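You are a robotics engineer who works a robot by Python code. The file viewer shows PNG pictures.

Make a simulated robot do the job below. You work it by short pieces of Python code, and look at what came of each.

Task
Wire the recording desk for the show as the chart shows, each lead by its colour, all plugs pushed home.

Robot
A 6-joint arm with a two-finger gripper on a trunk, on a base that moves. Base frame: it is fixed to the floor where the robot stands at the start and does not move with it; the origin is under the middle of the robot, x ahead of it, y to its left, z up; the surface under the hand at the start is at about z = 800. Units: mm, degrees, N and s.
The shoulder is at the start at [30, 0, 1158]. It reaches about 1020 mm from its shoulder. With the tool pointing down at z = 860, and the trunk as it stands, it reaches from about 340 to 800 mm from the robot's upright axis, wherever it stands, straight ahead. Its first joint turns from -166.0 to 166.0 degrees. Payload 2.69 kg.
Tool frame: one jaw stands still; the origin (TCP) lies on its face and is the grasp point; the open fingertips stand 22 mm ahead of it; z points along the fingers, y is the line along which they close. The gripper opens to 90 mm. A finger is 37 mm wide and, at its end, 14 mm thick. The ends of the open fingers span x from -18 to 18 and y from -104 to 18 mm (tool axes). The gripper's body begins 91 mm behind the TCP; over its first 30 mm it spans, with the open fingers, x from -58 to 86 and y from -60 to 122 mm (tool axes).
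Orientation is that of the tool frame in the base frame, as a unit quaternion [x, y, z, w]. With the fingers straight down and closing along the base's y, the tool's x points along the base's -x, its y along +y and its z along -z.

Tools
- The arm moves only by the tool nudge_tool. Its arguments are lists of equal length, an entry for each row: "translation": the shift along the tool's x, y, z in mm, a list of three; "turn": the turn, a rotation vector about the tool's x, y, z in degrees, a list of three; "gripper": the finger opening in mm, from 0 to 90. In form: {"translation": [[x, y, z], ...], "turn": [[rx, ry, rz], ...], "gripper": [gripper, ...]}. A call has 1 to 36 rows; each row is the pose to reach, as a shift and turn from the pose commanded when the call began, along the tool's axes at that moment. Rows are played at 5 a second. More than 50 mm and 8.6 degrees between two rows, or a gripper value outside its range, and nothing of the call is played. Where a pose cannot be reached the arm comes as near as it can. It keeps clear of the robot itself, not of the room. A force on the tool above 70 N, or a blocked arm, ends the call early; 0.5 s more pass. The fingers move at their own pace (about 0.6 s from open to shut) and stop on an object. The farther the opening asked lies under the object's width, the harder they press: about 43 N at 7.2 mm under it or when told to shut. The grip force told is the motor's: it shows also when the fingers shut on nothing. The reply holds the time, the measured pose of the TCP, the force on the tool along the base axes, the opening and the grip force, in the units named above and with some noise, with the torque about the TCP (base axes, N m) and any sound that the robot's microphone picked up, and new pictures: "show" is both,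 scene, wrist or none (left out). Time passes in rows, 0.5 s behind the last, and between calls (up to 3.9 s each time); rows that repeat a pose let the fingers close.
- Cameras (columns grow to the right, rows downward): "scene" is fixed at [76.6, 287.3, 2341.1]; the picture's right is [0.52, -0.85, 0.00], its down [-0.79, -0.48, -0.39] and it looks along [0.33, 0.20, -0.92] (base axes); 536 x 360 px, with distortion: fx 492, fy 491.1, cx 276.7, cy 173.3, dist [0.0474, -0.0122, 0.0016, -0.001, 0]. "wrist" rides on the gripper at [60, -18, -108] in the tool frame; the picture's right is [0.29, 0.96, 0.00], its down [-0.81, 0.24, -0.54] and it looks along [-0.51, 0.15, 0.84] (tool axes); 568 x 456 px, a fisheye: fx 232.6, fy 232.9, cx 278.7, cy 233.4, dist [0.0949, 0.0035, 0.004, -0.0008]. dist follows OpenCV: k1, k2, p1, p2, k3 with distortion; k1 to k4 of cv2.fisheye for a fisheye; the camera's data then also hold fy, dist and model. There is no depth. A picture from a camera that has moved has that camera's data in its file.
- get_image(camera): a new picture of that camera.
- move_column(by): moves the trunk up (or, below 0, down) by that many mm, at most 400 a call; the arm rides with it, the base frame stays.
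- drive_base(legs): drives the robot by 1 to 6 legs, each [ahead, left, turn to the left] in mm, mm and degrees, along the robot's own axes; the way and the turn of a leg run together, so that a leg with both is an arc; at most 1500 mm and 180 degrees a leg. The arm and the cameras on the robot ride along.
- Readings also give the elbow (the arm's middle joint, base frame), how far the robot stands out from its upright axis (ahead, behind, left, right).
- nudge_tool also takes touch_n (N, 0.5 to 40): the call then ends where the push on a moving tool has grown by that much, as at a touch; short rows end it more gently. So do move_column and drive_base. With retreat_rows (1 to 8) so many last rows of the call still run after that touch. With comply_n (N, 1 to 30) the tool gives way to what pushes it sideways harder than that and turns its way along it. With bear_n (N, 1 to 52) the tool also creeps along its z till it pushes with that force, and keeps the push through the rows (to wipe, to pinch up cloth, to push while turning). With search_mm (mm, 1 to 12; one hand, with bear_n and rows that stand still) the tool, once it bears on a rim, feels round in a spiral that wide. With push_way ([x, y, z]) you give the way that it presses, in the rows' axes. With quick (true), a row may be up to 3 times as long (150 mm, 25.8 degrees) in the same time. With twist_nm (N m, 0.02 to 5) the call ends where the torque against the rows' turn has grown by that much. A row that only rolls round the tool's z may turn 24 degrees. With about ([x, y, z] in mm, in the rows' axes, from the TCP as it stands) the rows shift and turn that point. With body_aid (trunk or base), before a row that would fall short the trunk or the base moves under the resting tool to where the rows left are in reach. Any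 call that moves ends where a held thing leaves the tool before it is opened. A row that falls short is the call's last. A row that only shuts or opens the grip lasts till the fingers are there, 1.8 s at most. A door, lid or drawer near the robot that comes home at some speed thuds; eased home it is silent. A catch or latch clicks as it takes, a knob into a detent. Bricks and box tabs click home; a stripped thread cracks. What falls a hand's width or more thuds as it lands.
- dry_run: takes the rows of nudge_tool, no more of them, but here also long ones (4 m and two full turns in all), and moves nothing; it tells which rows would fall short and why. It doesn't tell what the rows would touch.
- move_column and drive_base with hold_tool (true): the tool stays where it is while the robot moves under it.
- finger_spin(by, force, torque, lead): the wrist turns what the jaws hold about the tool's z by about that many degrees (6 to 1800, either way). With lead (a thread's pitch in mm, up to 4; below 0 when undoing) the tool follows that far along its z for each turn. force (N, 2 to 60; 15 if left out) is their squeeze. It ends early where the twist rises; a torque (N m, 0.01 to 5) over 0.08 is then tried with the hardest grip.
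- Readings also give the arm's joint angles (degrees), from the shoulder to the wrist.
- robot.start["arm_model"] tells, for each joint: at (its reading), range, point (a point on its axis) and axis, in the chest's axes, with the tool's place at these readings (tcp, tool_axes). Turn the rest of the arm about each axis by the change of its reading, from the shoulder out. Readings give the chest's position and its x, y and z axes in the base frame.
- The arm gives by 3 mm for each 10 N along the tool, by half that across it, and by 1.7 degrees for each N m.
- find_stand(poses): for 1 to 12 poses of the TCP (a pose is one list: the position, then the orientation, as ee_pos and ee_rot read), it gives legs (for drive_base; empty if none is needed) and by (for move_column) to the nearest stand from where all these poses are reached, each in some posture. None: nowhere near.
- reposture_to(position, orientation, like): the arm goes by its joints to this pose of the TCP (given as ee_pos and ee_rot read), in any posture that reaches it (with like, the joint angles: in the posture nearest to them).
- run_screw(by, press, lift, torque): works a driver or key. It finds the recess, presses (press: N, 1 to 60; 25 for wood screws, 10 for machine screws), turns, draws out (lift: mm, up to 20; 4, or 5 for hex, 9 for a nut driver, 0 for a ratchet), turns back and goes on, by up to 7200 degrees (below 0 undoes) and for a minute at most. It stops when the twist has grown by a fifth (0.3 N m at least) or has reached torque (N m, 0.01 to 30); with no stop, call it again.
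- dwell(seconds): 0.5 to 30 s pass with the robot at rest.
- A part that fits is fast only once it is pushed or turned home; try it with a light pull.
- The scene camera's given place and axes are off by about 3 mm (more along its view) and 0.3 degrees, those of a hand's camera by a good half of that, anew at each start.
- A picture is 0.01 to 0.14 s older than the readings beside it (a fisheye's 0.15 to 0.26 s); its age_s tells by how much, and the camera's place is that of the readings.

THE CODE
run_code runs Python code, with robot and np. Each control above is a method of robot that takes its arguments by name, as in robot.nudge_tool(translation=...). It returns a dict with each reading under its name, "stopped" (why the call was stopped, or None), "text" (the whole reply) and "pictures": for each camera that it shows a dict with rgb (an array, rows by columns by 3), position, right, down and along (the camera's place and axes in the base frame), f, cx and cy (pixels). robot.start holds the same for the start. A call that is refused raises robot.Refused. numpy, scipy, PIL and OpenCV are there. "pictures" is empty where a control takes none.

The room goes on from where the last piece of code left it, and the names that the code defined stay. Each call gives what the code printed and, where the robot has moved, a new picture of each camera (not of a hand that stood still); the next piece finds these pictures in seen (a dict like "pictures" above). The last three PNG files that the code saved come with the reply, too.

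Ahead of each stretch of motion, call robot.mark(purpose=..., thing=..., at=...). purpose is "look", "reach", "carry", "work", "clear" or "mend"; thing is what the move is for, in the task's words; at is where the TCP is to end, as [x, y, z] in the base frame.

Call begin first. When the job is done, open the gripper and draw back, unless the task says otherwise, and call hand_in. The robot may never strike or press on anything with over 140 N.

Request:
begin()

```text
The code runs in /workdir/runs/start0.
time: 0.0
ee_pos: [328.8, 505.7, 1128.7]
ee_rot: [0.0, 1.0, 0.0, 0.0]
wrist_force: [-0.2, -0.7, 0.1]
ft_torque: [0.0, -0.02, 0.0]
opening: 90.0
grip_force: 0.0
joint angles: [-59.5, 28.6, 0.0, 87.1, 0.0, 64.2, 59.5]
elbow: [147.2, 199.8, 1496.7]
trunk travel left (down, up): [-227.0, 313.0]
robot x, y, heading: [-1.9, -0.1, 0.1]
stands out: [399.0, 270.0, 629.0, 270.0]
chest position: [2.6, 3.9, 1157.7]
chest axes: [[1.0, 0.0, -0.0018], [0.0, 1.0, -0.0024], [0.0018, 0.0024, 1.0]]
at 0 s; pictures: scene, wrist
```

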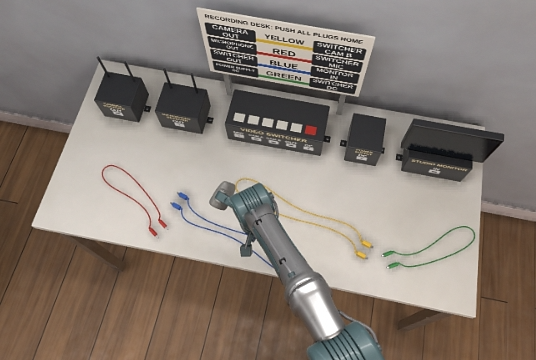

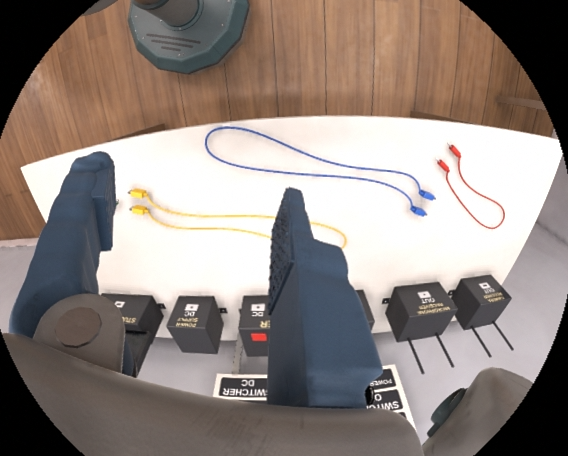

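```python
import cv2, json
from PIL import Image
s=robot.start
print({k:(v if k not in('pictures',) else None) for k,v in s.items()})
for c,p in s['pictures'].items():
    print(c,{k:v for k,v in p.items() if k!='rgb'})
def save(img,name,sc=3,box=None):
    if box: img=img[box[1]:box[3],box[0]:box[2]]
    Image.fromarray(cv2.resize(img,None,fx=sc,fy=sc,interpolation=cv2.INTER_CUBIC)).save(name)
save(s['pictures']['scene']['rgb'],'a.png',3)
save(s['pictures']['wrist']['rgb'][::-1,::-1].copy(),'b.png',3)
```

```text
{'stopped': None, 'text': 'time: 0.0\nee_pos: [328.8, 505.7, 1128.7]\nee_rot: [0.0, 1.0, 0.0, 0.0]\nwrist_force: [-0.2, -0.7, 0.1]\nft_torque: [0.0, -0.02, 0.0]\nopening: 90.0\ngrip_force: 0.0\njoint angles: [-59.5, 28.6, 0.0, 87.1, 0.0, 64.2, 59.5]\nelbow: [147.2, 199.8, 1496.7]\ntrunk travel left (down, up): [-227.0, 313.0]\nrobot x, y, heading: [-1.9, -0.1, 0.1]\nstands out: [399.0, 270.0, 629.0, 270.0]\nchest position: [2.6, 3.9, 1157.7]\nchest axes: [[1.0, 0.0, -0.0018], [0.0, 1.0, -0.0024], [0.0018, 0.0024, 1.0]]', 'time': 0.0, 'ee_pos': [328.8, 505.7, 1128.7], 'ee_rot': [0.0, 1.0, 0.0, 0.0], 'wrist_force': [-0.2, -0.7, 0.1], 'ft_torque': [0.0, -0.02, 0.0], 'opening': 90.0, 'grip_force': 0.0, 'joint angles': [-59.5, 28.6, 0.0, 87.1, 0.0, 64.2, 59.5], 'elbow': [147.2, 199.8, 1496.7], 'trunk travel left (down, up)': [-227.0, 313.0], 'robot x, y, heading': [-1.9, -0.1, 0.1], 'stands out': [399.0, 270.0, 629.0, 270.0], 'chest position': [2.6, 3.9, 1157.7], 'chest axes': [[1.0, 0.0, -0.0018], [0.0, 1.0, -0.0024], [0.0018, 0.0024, 1.0]], 'pictures': None, 'arm_model': {'at': [-59.47, 28.63, 0.0, 87.07, 0.0, 64.21, 59.48], 'range': [[-164.0, 164.0], [-84.0, 118.0], [0.0, 0.0], [2.0, 147.0], [-164.0, 164.0], [-115.0, 115.0], [-172.0, 172.0]], 'point': [[28.2, -2.4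, -172.4], [27.9, -2.8, 0.7], [57.3, 47.1, 107.7], [143.6, 193.6, 338.5], [207.1, 301.4, 322.6], [323.9, 499.3, 212.9], [324.1, 499.6, 142.9]], 'axis': [[0.0018, 0.0024, -1.0], [-0.8614, 0.5079, -0.0003], [0.0, 0.0, 0.0], [-0.8614, 0.5079, -0.0003], [0.4585, 0.7773, -0.4308], [-0.8614, 0.5079, -0.0004], [0.0027, 0.0038, -1.0]], 'slides': [False, False, False, False, False, False, False], 'tcp': [324.5, 500.2, -25.1], 'tool_axes': [[-1.0, 0.0001, -0.0027], [0.0, 1.0, 0.0038], [0.0027, 0.0038, -1.0]]}}
scene {'position': array([  76.6,  287.3, 2341.1]), 'right': array([ 0.5223, -0.8528,  0.    ]), 'down': array([-0.7862, -0.4815, -0.3873]), 'along': array([ 0.3303,  0.2023, -0.9219]), 'f': 492.0, 'cx': 276.7, 'cy': 173.3, 'fy': 491.1, 'dist': array([ 0.0474, -0.0122,  0.0016, -0.001 ,  0.    ]), 'model': 'radial', 'age_s': 0.022}
wrist {'position': array([ 268.1,  488.7, 1237.1]), 'right': array([-0.2884,  0.9575, -0.0011]), 'down': array([0.8084, 0.244 , 0.5357]), 'along': array([ 0.5131,  0.1537, -0.8444]), 'f': 232.6, 'cx': 278.7, 'cy': 233.4, 'fy': 232.9, 'dist': array([ 0.0949,  0.0035,  0.004 , -0.0008]), 'model': 'fisheye', 'age_s': 0.232}
at 0 s; pictures: a.png, b.png
```

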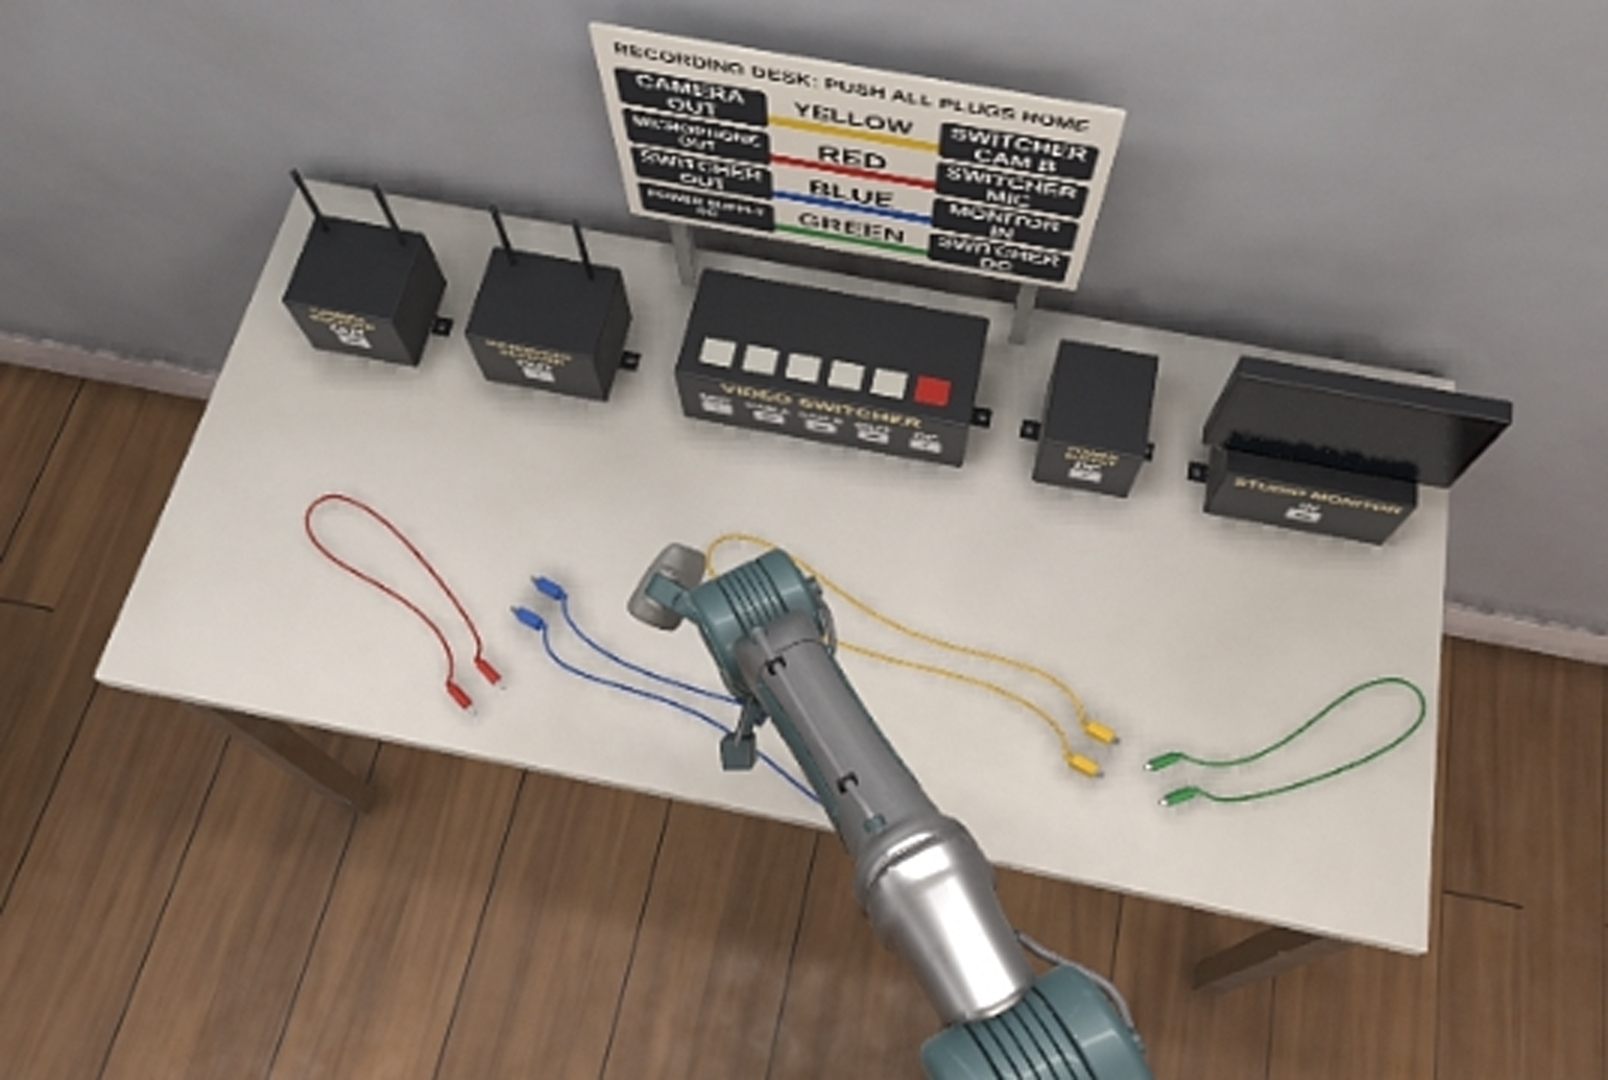

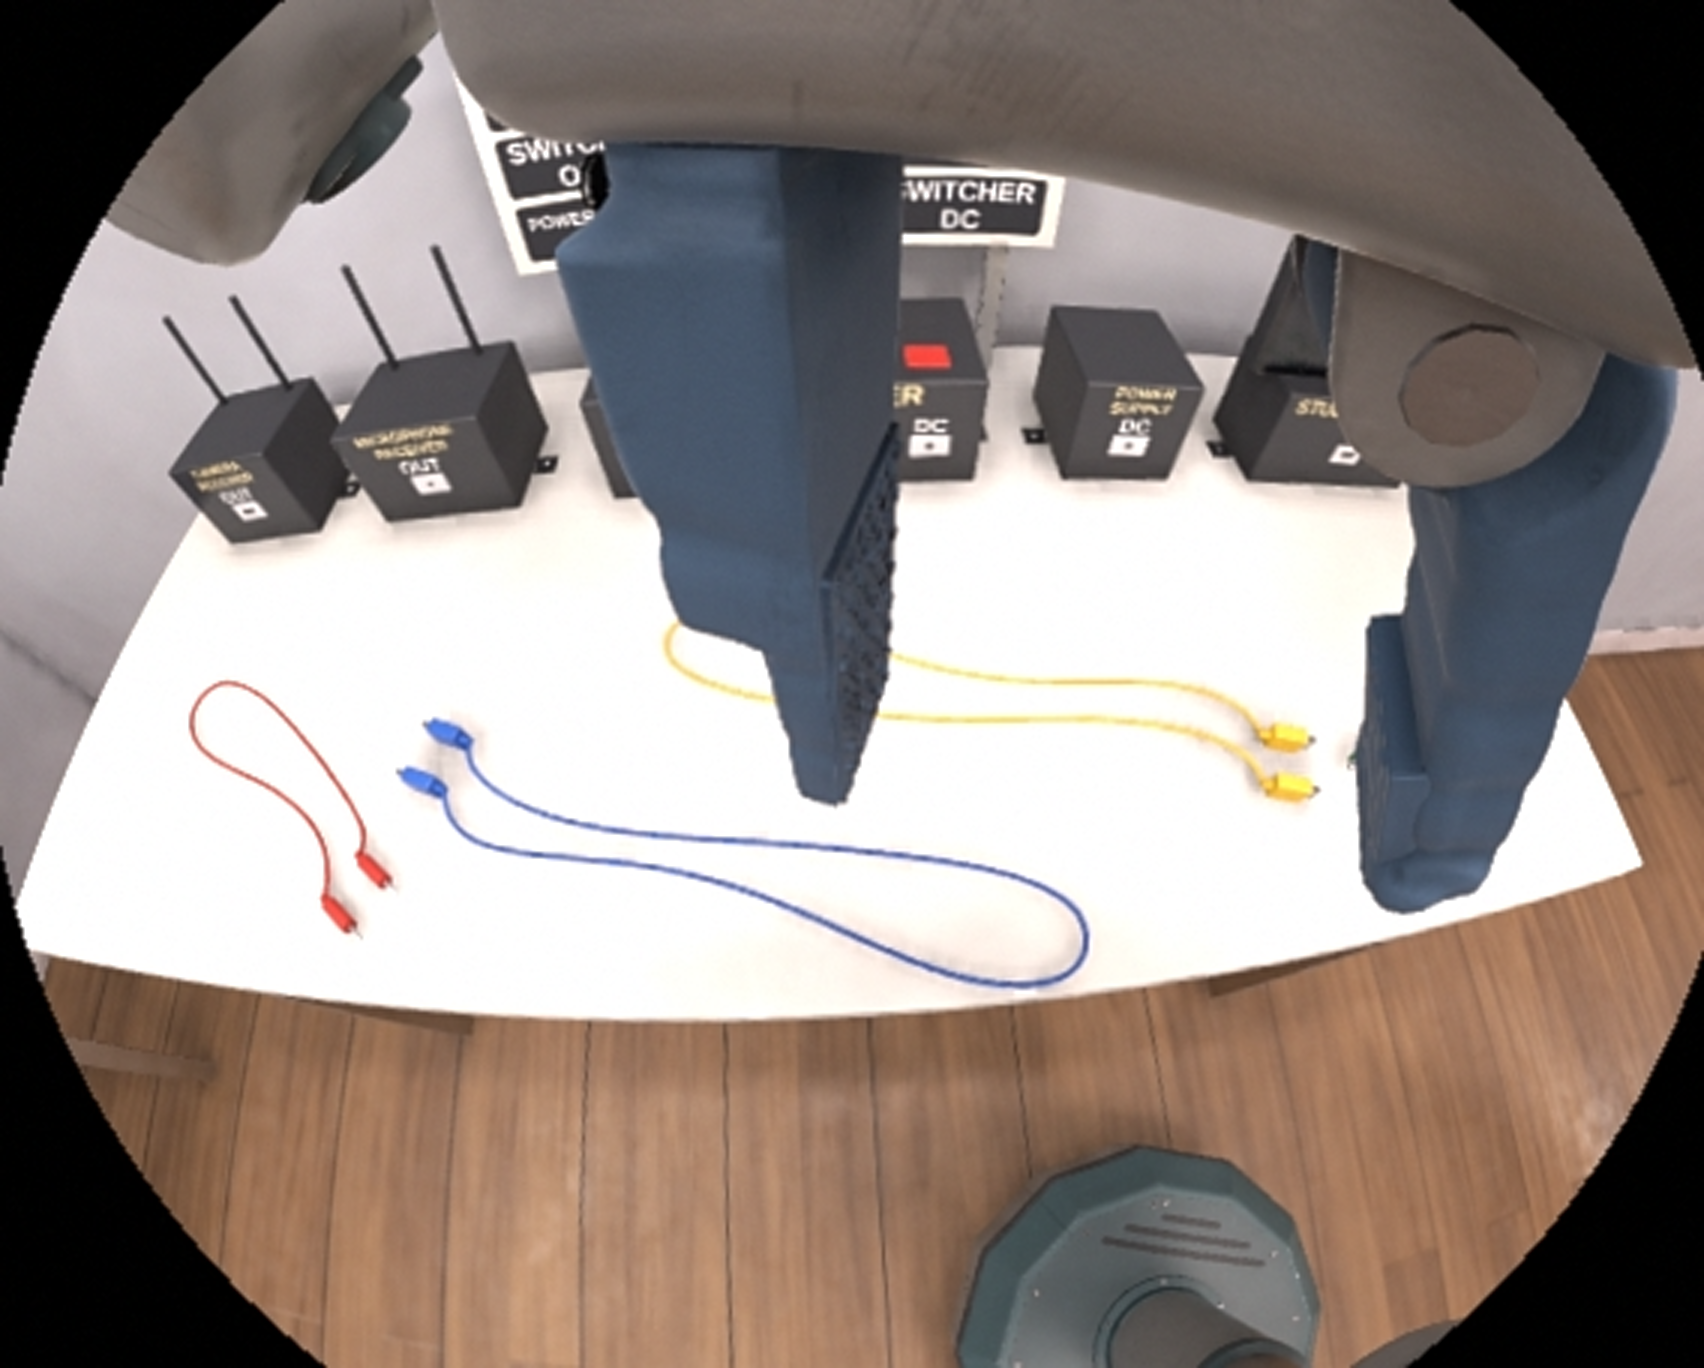

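```python
from scipy.spatial.transform import Rotation as Rot, Slerp
def camR(p): 
    M=np.array([p['right'],p['down'],p['along']],float)
    u,_,vt=np.linalg.svd(M); return u@vt
def KK(p): return np.array([[p['f'],0,p['cx']],[0,p['fy'],p['cy']],[0,0,1.]])
def proj(p,P):
    P=np.asarray(P,float); sh=P.shape[:-1]
    X=(P.reshape(-1,3)-p['position'])@camR(p).T
    d=p['dist']
    if p['model']=='fisheye':
        r=np.hypot(X[:,0],X[:,1])+1e-12; th=np.arctan2(r,X[:,2])
        td=th*(1+d[0]*th**2+d[1]*th**4+d[2]*th**6+d[3]*th**8)
        u=X[:,0]/r*td; v=X[:,1]/r*td
    else:
        x=X[:,0]/X[:,2]; y=X[:,1]/X[:,2]; r2=x*x+y*y
        k=1+d[0]*r2+d[1]*r2**2+d[4]*r2**3
        u=x*k+2*d[2]*x*y+d[3]*(r2+2*x*x); v=y*k+d[2]*(r2+2*y*y)+2*d[3]*x*y
    return np.stack([u*p['f']+p['cx'],v*p['fy']+p['cy']],-1).reshape(*sh,2)
def ray(p,uv):
    uv=np.asarray(uv,float)
    if p['model']=='fisheye':
        x=(uv[0]-p['cx'])/p['f']; y=(uv[1]-p['cy'])/p['fy']; td=np.hypot(x,y)+1e-12; th=td; d=p['dist']
        for i in range(30):
            f=th*(1+d[0]*th**2+d[1]*th**4+d[2]*th**6+d[3]*th**8)-td
            th-=f/(1+3*d[0]*th**2+5*d[1]*th**4+7*d[2]*th**6+9*d[3]*th**8)
        c=np.array([x/td*np.sin(th),y/td*np.sin(th),np.cos(th)])
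    else:
        q=cv2.undistortPoints(uv.reshape(1,1,2),KK(p),np.array(p['dist']))[0,0]; c=np.array([q[0],q[1],1.]); c/=np.linalg.norm(c)
    return camR(p).T@c
def onz(p,uv,z):
    r=ray(p,uv); return p['position']+r*(z-p['position'][2])/r[2]
def onplane(p,uv,P0,n):
    r=ray(p,uv); return p['position']+r*np.dot(np.array(P0)-p['position'],n)/np.dot(r,n)
def tri(obs):
    A=np.zeros((3,3)); b=np.zeros(3)
    for p,uv in obs:
        r=ray(p,uv); M=np.eye(3)-np.outer(r,r); A+=M; b+=M@p['position']
    X=np.linalg.solve(A,b)
    return X,[np.round(proj(p,X)-np.array(uv),2) for p,uv in obs]
def avg(cam,n=8):
    ps=[robot.get_image(camera=cam)['pictures'][cam] for i in range(n)]
    p=dict(ps[-1]); p['rgb']=np.mean([q['rgb'].astype(float) for q in ps],0).round().astype(np.uint8)
    for k in('position','right','down','along'): p[k]=np.mean([q[k] for q in ps],0)
    return p
def rect(p,O,U,V,w,h,res):
    # image of plane: O centre, U right, V down (unit), w,h mm
    us=(np.arange(int(w/res))+.5)*res-w/2; vs=(np.arange(int(h/res))+.5)*res-h/2
    P=np.array(O,float)+us[None,:,None]*np.array(U,float)+vs[:,None,None]*np.array(V,float)
    m=proj(p,P).astype(np.float32)
    return cv2.remap(p['rgb'],m[...,0],m[...,1],cv2.INTER_CUBIC)
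S0=avg('scene',12); W0=avg('wrist',8)
print(W0['position'],W0['along'])
for n,uv in dict(fl=(96,680),fr=(1427,950),bl=(302,180),br=(1455,380)).items():
    print(n,onz(S0,(np.array(uv)+.5)/3-.5,800))
def w3(u,v): return (567-((u+.5)/3-.5),455-((v+.5)/3-.5))
def s3(u,v): return ((u+.5)/3-.5,(v+.5)/3-.5)
for n,a,b in [('fr',(1427,950),(1641,864)),('r1',(488,671),(373,869)),('r2',(459,695),(339,913)),('b1',(548,588),(446,732)),('b2',(528,618),(420,780)),('y1',(1099,732),(1286,737)),('y2',(1083,765),(1290,787)),('cam',(354,339),(250,511)),('mic',(539,375),(431,484)),('swdc',(925,445),(929,446)),('ps',(1085,474),(1128,446)),('redb',(932,391),(927,356))]:
    print(n,tri([(S0,s3(*a)),(W0,w3(*b))]))
save(S0['rgb'],'a.png',6,(190,0,400,170))
```

```text
[ 268.1  488.7 1237.1] [ 0.5131  0.1537 -0.8444]
fl [  60.59715352 1199.98878037  800.        ]
fr [ 543.07480246 -125.83365676  800.        ]
bl [ 678.57774764 1427.1250555   800.        ]
br [1163.94225605   95.97262885  800.        ]
fr (array([ 537.4277633 , -126.2282251 ,  802.08790258]), [array([-0.34,  1.66]), array([0.31, 1.91])])
r1 (array([275.42566584, 840.39602287, 819.79488623]), [array([-0.63,  2.  ]), array([-0.46,  3.21])])
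r2 (array([238.36095886, 849.91249772, 819.50443282]), [array([-0.43,  2.13]), array([-0.12,  3.37])])
b1 (array([386.66823887, 846.19201536, 813.9158775 ]), [array([-1.24,  1.51]), array([-1.44,  2.47])])
b2 (array([345.83245406, 841.57673082, 818.58999208]), [array([-1.09,  1.78]), array([-1.18,  2.91])])
y1 (array([561.56970051, 252.02941939, 811.60595261]), [array([0.1 , 1.53]), array([0.8, 2. ])])
y2 (array([520.10186759, 250.28094792, 813.79325298]), [array([-0.05,  1.67]), array([0.69, 2.33])])
cam (array([ 511.36762312, 1203.97496728,  846.49944083]), [array([-1.81,  1.61]), array([-1.81,  2.06])])
mic (array([588.06415187, 999.53785819, 842.24272769]), [array([-1.66,  0.89]), array([-1.87,  1.37])])
swdc (array([753.23546926, 576.22048414, 830.50412025]), [array([0.14, 0.08]), array([0.2 , 0.06])])
ps (array([812.44031774, 402.4746993 , 835.04378676]), [array([0.5 , 0.61]), array([0.78, 0.56])])
redb (array([781.14740623, 589.05918159, 904.26996942]), [array([0., 0.]), array([0., 0.])])
at 0 s; pictures: a.png
```

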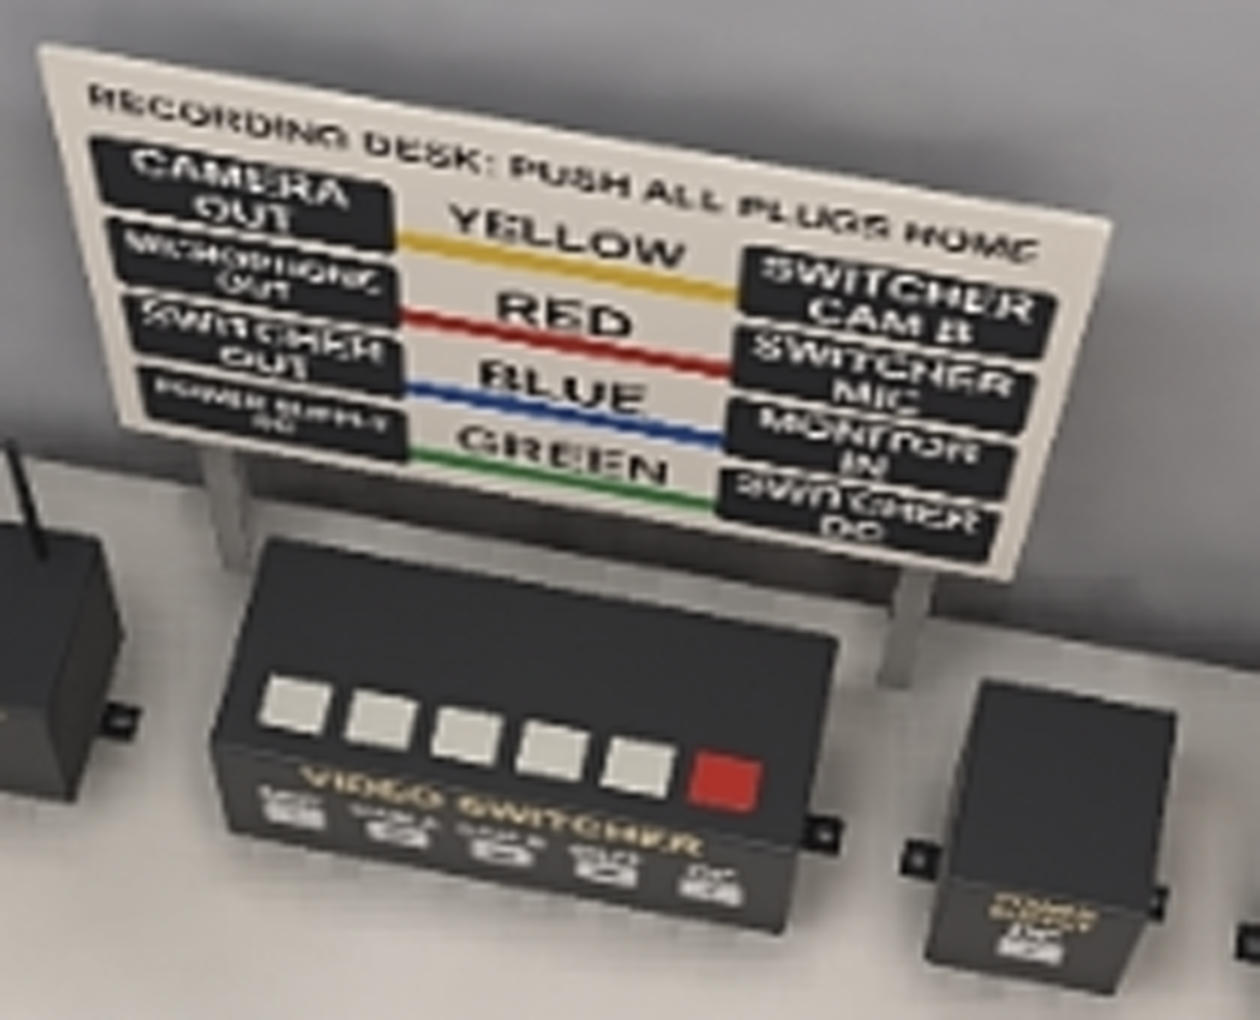

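```python
TH=np.radians(20.0)
A_=np.array([np.cos(TH),np.sin(TH),0]); B_=np.array([-np.sin(TH),np.cos(TH),0]); Z_=np.array([0,0,1.])
DM=np.array([A_,B_,Z_])
def D(P): return np.asarray(P,float)@DM.T
def Wd(d): return np.asarray(d,float)@DM
def top(p,a,b,z,w,h,res,grid=50):
    im=rect(p,Wd([a,b,z]),-B_,-A_,w,h,res).copy()
    if grid:
        for bb in np.arange(np.ceil((b-w/2)/grid)*grid,b+w/2,grid):
            x=int((b+w/2-bb)/res); cv2.line(im,(x,0),(x,8),(255,0,255),1); cv2.putText(im,'%d'%bb,(x-12,20),0,0.38,(255,0,255),1)
            for aa in np.arange(np.ceil((a-h/2)/grid)*grid,a+h/2,grid):
                y=int((a+h/2-aa)/res); cv2.circle(im,(x,y),1,(255,0,255),-1)
        for aa in np.arange(np.ceil((a-h/2)/grid)*grid,a+h/2,grid):
            y=int((a+h/2-aa)/res); cv2.putText(im,'%d'%aa,(2,y+4),0,0.38,(255,0,255),1)
    return im
Image.fromarray(top(S0,800,400,803,1500,800,1)).save('a.png')
Image.fromarray(top(W0,800,400,803,1500,800,1)).save('b.png')
ims=[cv2.resize(W0['rgb'][y-25:y+25,x-30:x+30][::-1,::-1],None,fx=9,fy=9,interpolation=cv2.INTER_CUBIC) for x,y in[(448,158),(422,203),(138,201)]]
ims2=[cv2.resize(S0['rgb'][y-25:y+25,x-30:x+30],None,fx=9,fy=9,interpolation=cv2.INTER_CUBIC) for x,y in[(158,228),(179,201),(377,255)]]
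Image.fromarray(np.vstack([np.hstack(ims),np.hstack(ims2)])).save('c.png')
```

```text
at 0 s; pictures: a.png, b.png, c.png
```

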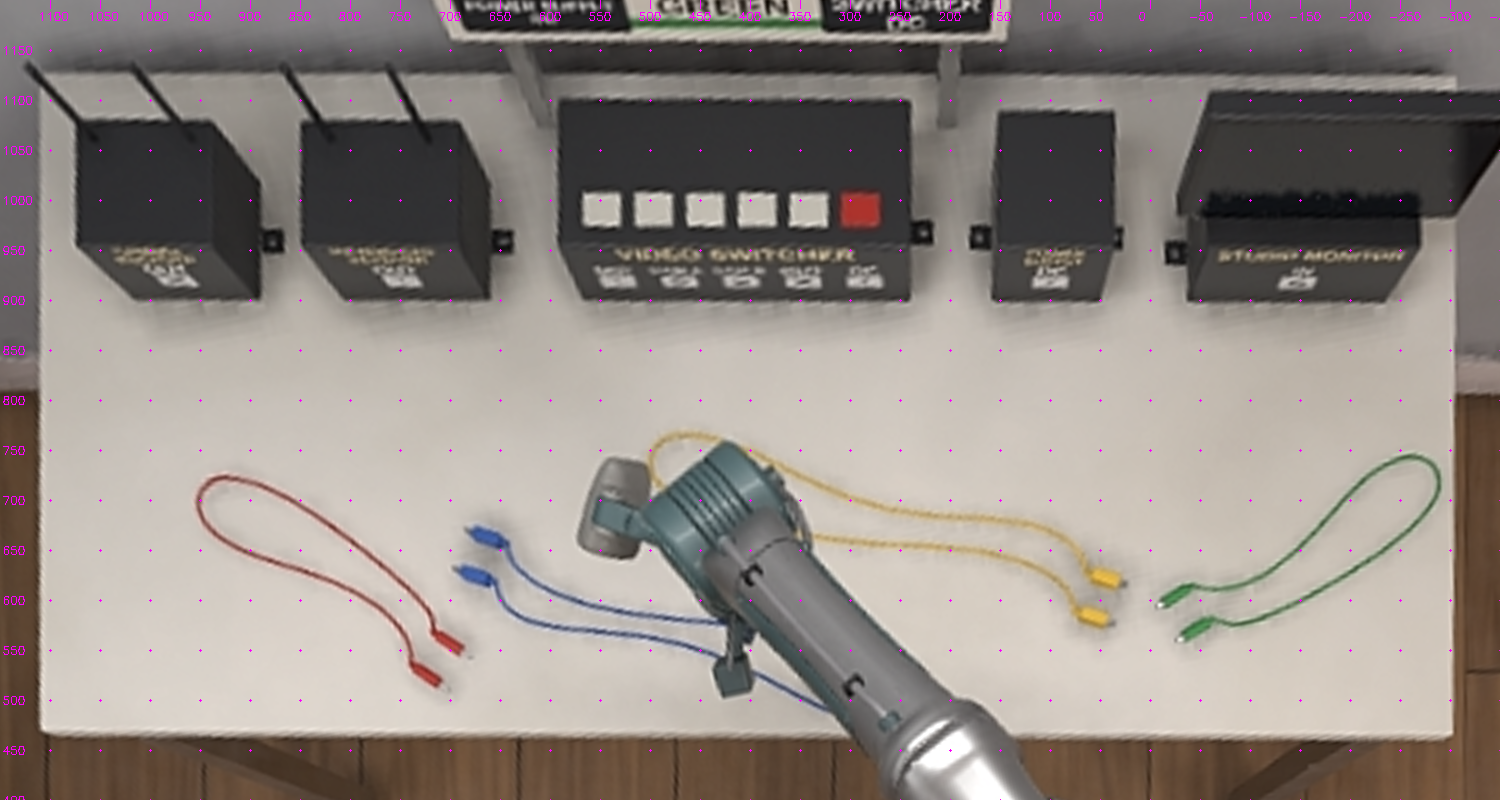

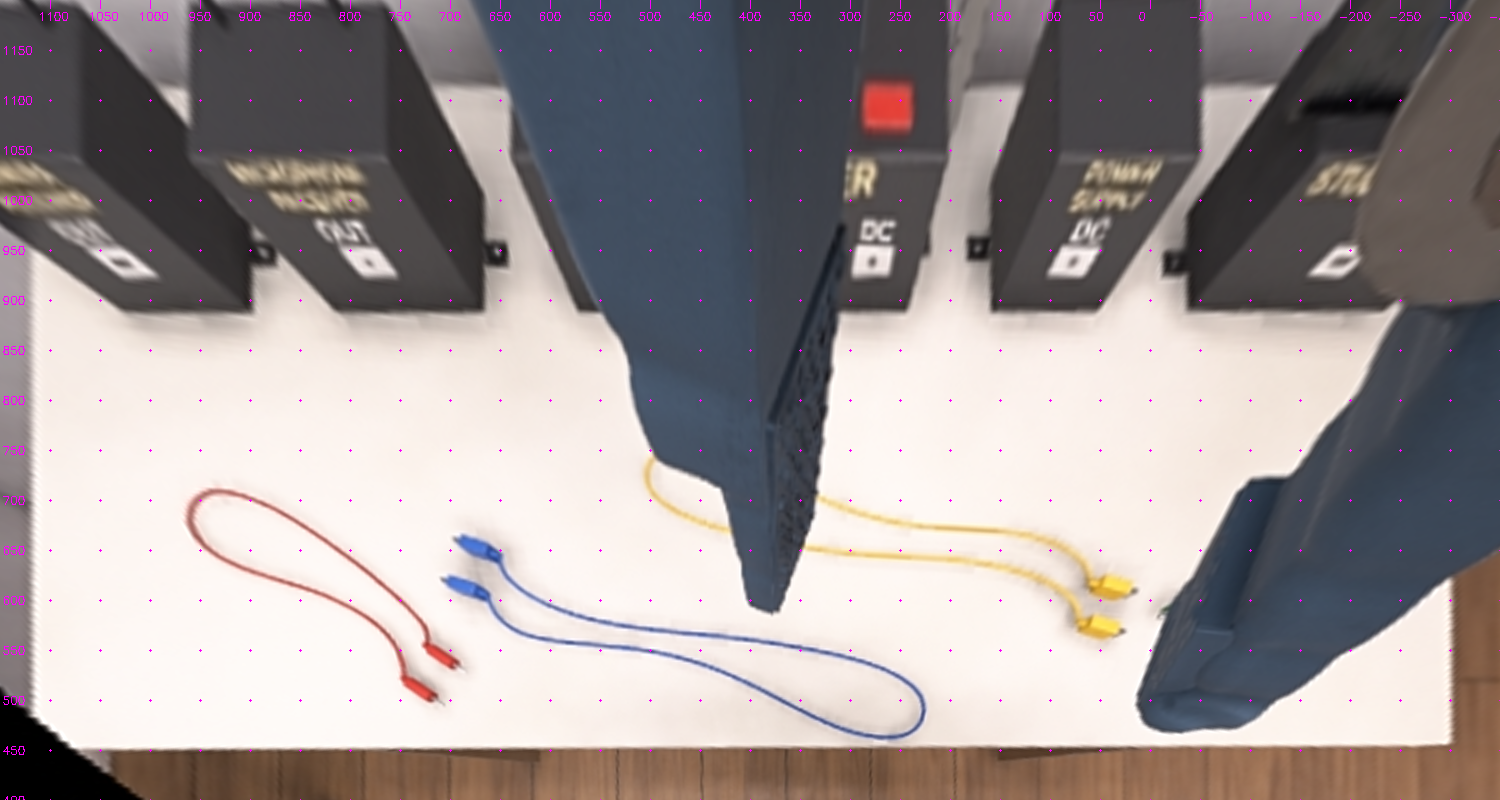

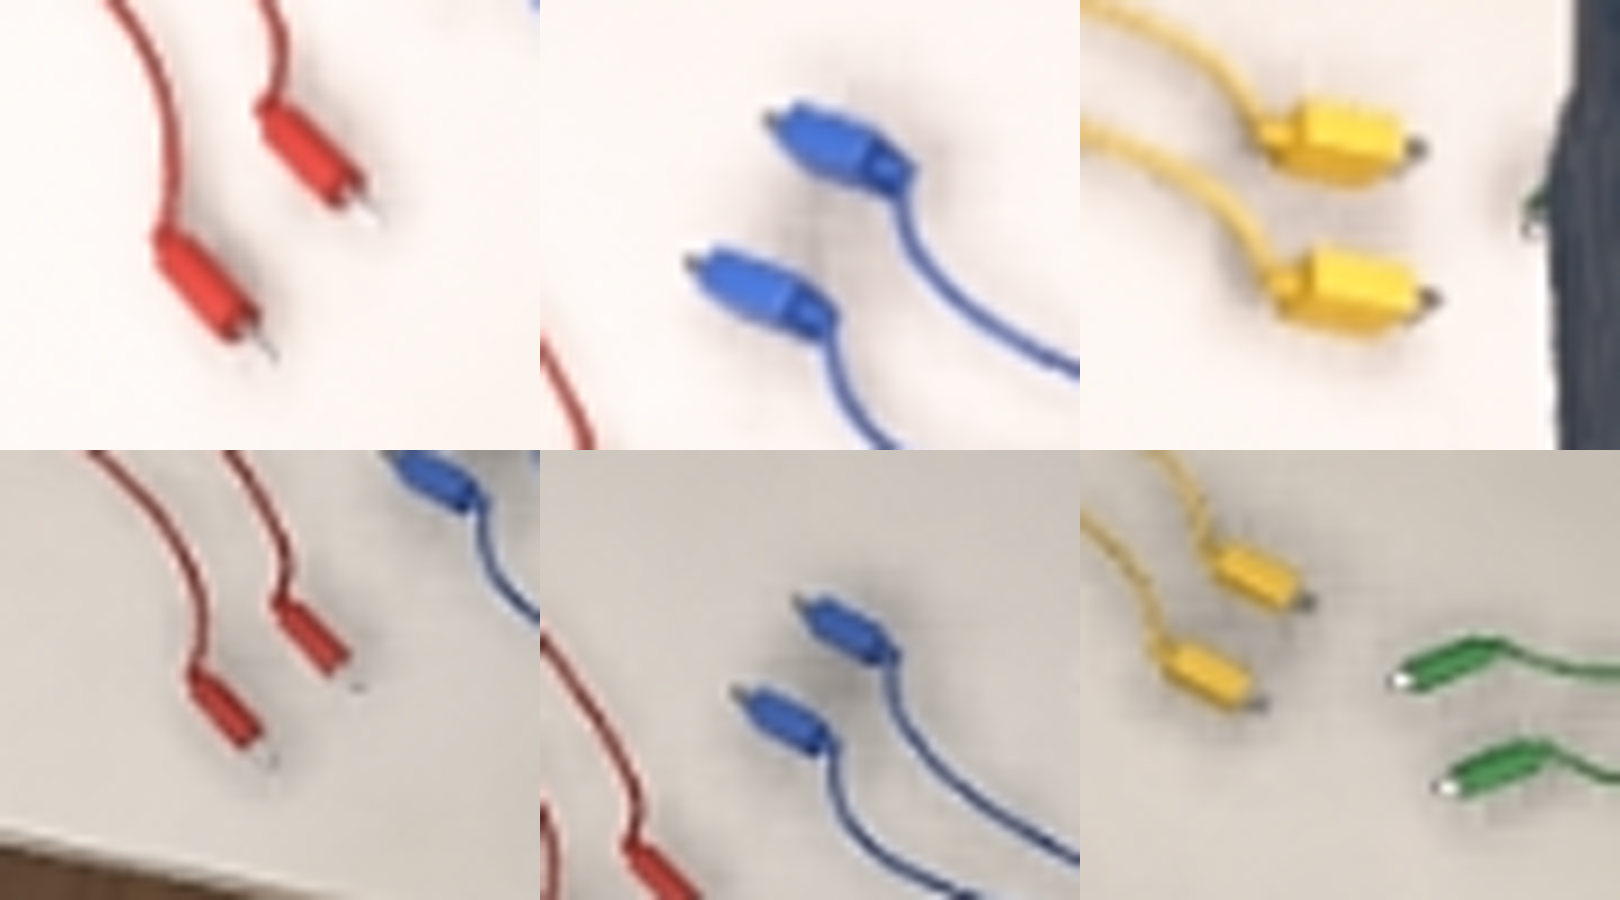

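```python
def front(p,a,b,z,w,h,res,grid=50):
    im=rect(p,Wd([a,b,z]),-B_,-Z_,w,h,res).copy()
    if grid:
        for bb in np.arange(np.ceil((b-w/2)/grid)*grid,b+w/2,grid):
            x=int((b+w/2-bb)/res); cv2.line(im,(x,0),(x,8),(255,0,255),1); cv2.putText(im,'%d'%bb,(x-12,20),0,0.38,(255,0,255),1)
            for zz in np.arange(np.ceil((z-h/2)/grid)*grid,z+h/2,grid):
                y=int((z+h/2-zz)/res); cv2.circle(im,(x,y),1,(255,0,255),-1)
        for zz in np.arange(np.ceil((z-h/2)/grid)*grid,z+h/2,grid):
            y=int((z+h/2-zz)/res); cv2.putText(im,'%d'%zz,(2,y+4),0,0.38,(255,0,255),1)
    return im
Image.fromarray(np.vstack([front(W0,890,750,850,700,130,.4),front(S0,900,750,850,700,130,.4),front(W0,890,80,850,700,130,.4),front(S0,900,80,850,700,130,.4)])).save('a.png')
Image.fromarray(np.hstack([front(W0,890,b,840,70,70,.2,10) for b in(962,740,290,107,-138)])).save('b.png')
```

```text
at 0 s; pictures: a.png, b.png
```

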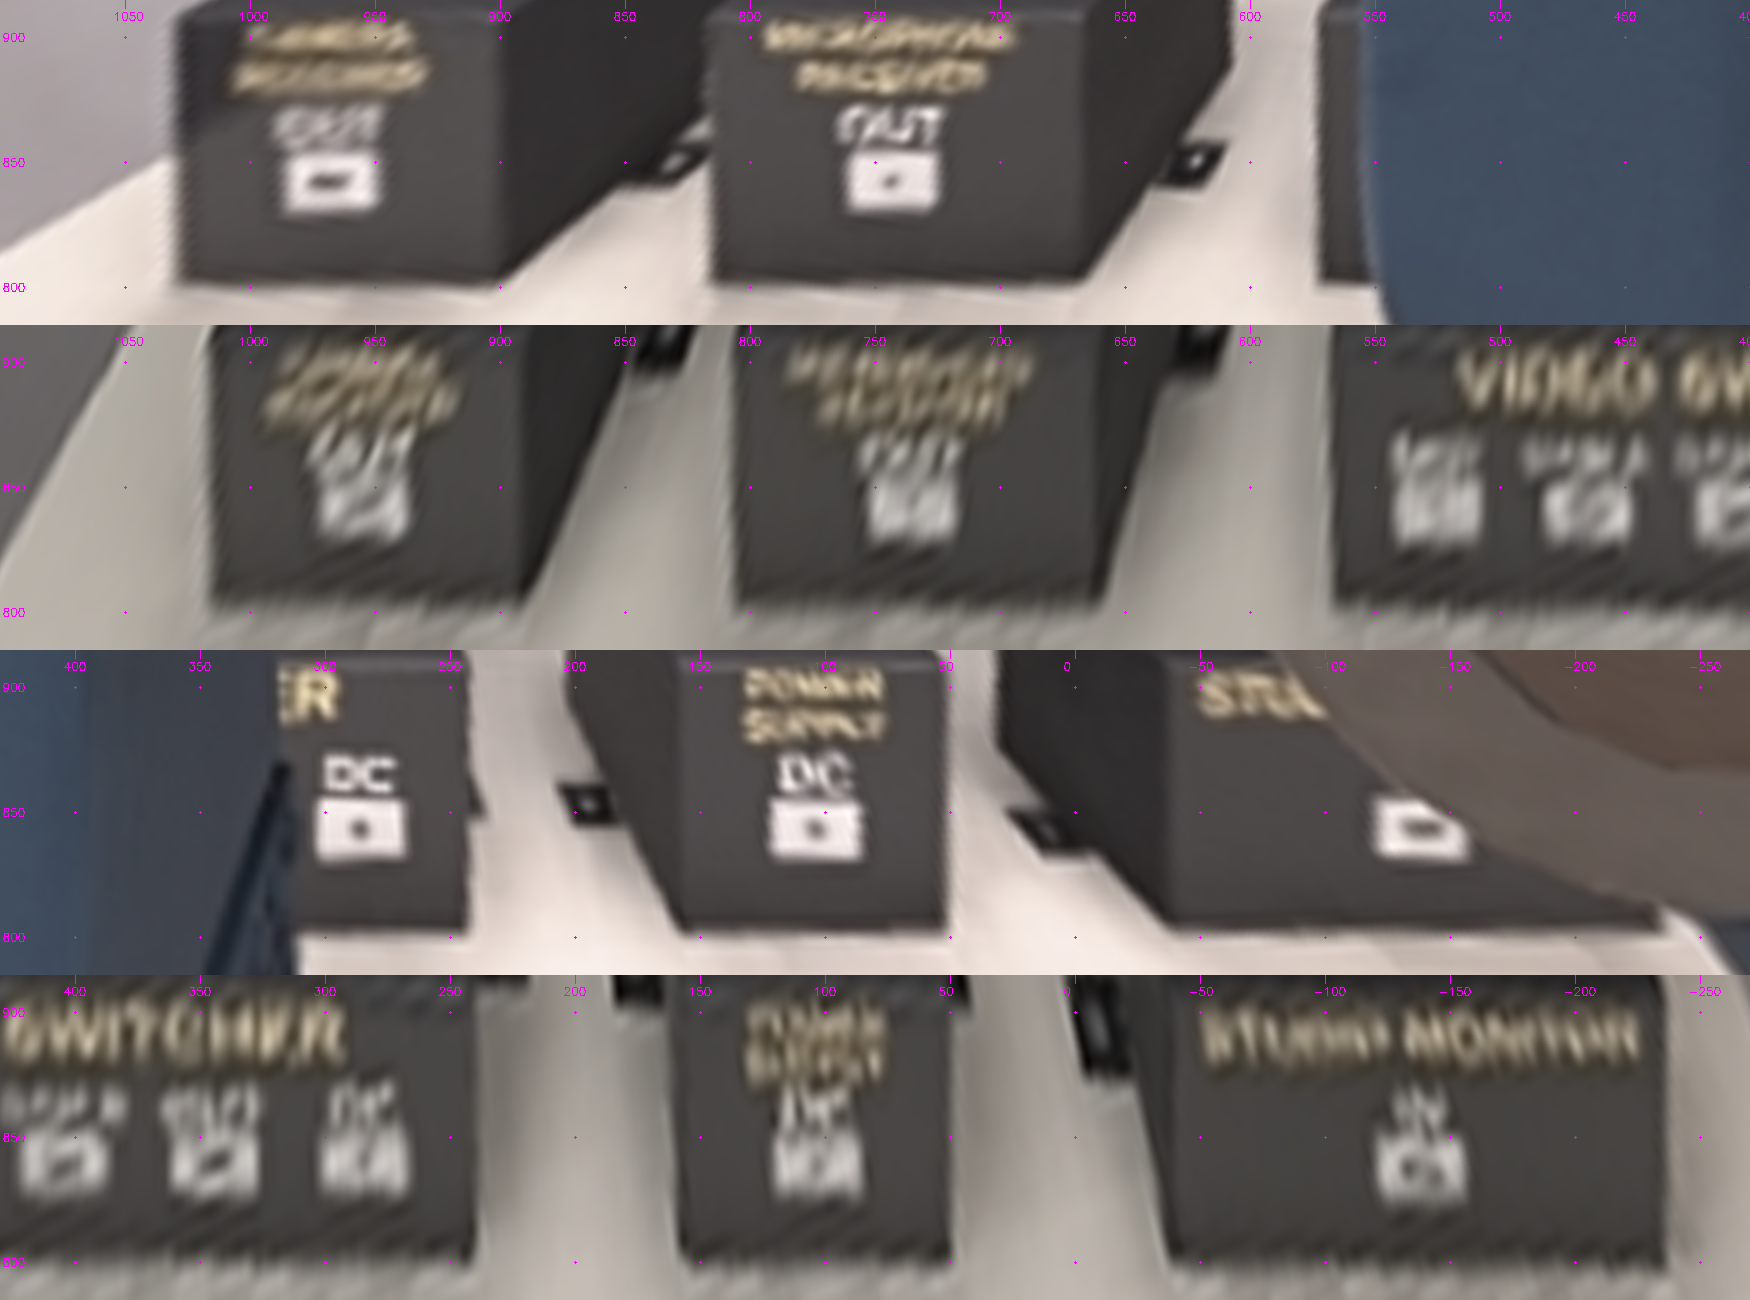

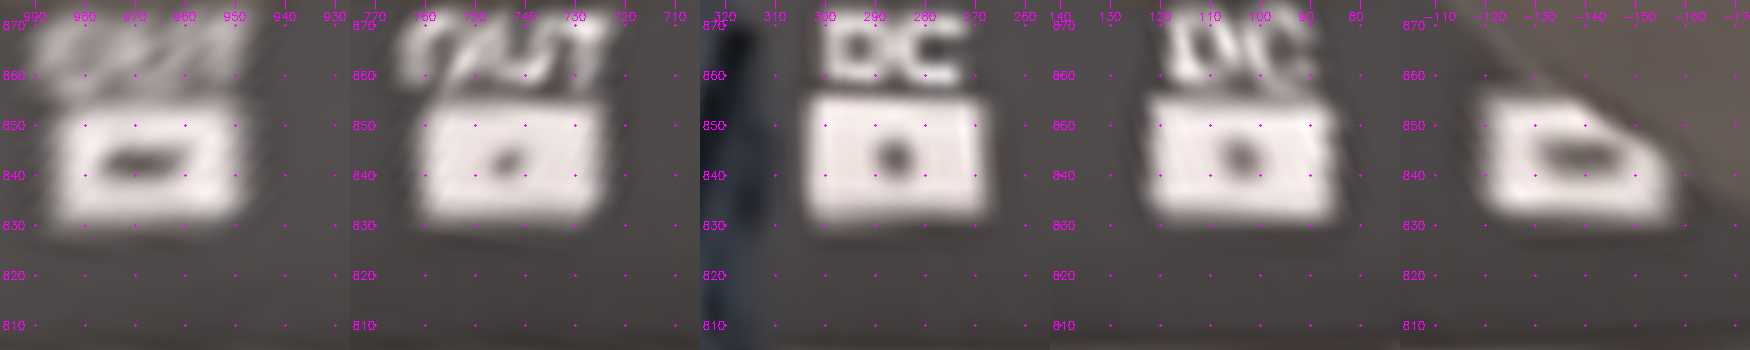

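```python
def pose(r): return np.array(r['ee_pos'],float),Rot.from_quat(r['ee_rot']).as_matrix()
P0,R0=pose(s)
print('cam in tool',R0.T@(W0['position']-P0), camR(W0)@R0)
def toolcam(p,P,R):
    q=dict(p); q['position']=R.T@(p['position']-P)
    for k in('right','down','along'): q[k]=R.T@p[k]
    return q
T0=toolcam(W0,P0,R0)
im=cv2.resize(W0['rgb'],None,fx=5,fy=5,interpolation=cv2.INTER_CUBIC)
im=(255*(im/255.)**0.6).astype(np.uint8)
def pl(im,p,pts,col,sc=5,off=(0,0)):
    uv=(proj(p,np.array(pts,float))-off+.5)*sc-.5
    cv2.polylines(im,[(uv*16).round().astype(np.int32)],False,col,1,cv2.LINE_AA,4)
im0=im.copy()
for z in(22,10,0,-20,-40): pl(im,T0,[[x,0,z] for x in np.linspace(-18,18,10)],(255,0,0))
for x in(-18,0,18): pl(im,T0,[[x,0,z] for z in np.linspace(-60,22,10)],(255,255,0))
for z in(22,10,0,-20,-40): pl(im,T0,[[x,-90,z] for x in np.linspace(-18,18,10)],(255,0,0))
for x in(-18,0,18): pl(im,T0,[[x,-90,z] for z in np.linspace(-60,22,10)],(255,255,0))
Image.fromarray(im[700:2100,0:2000]).save('a.png')
Image.fromarray(im0[700:1700,200:1800]).save('b.png')
```

```text
cam in tool [  60.7  -17.  -108.4] [[ 0.28839185  0.95751193  0.00102268]
 [-0.80839021  0.2440502  -0.53567226]
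 [-0.51316216  0.15365679  0.84442536]]
at 0 s; pictures: a.png, b.png
```

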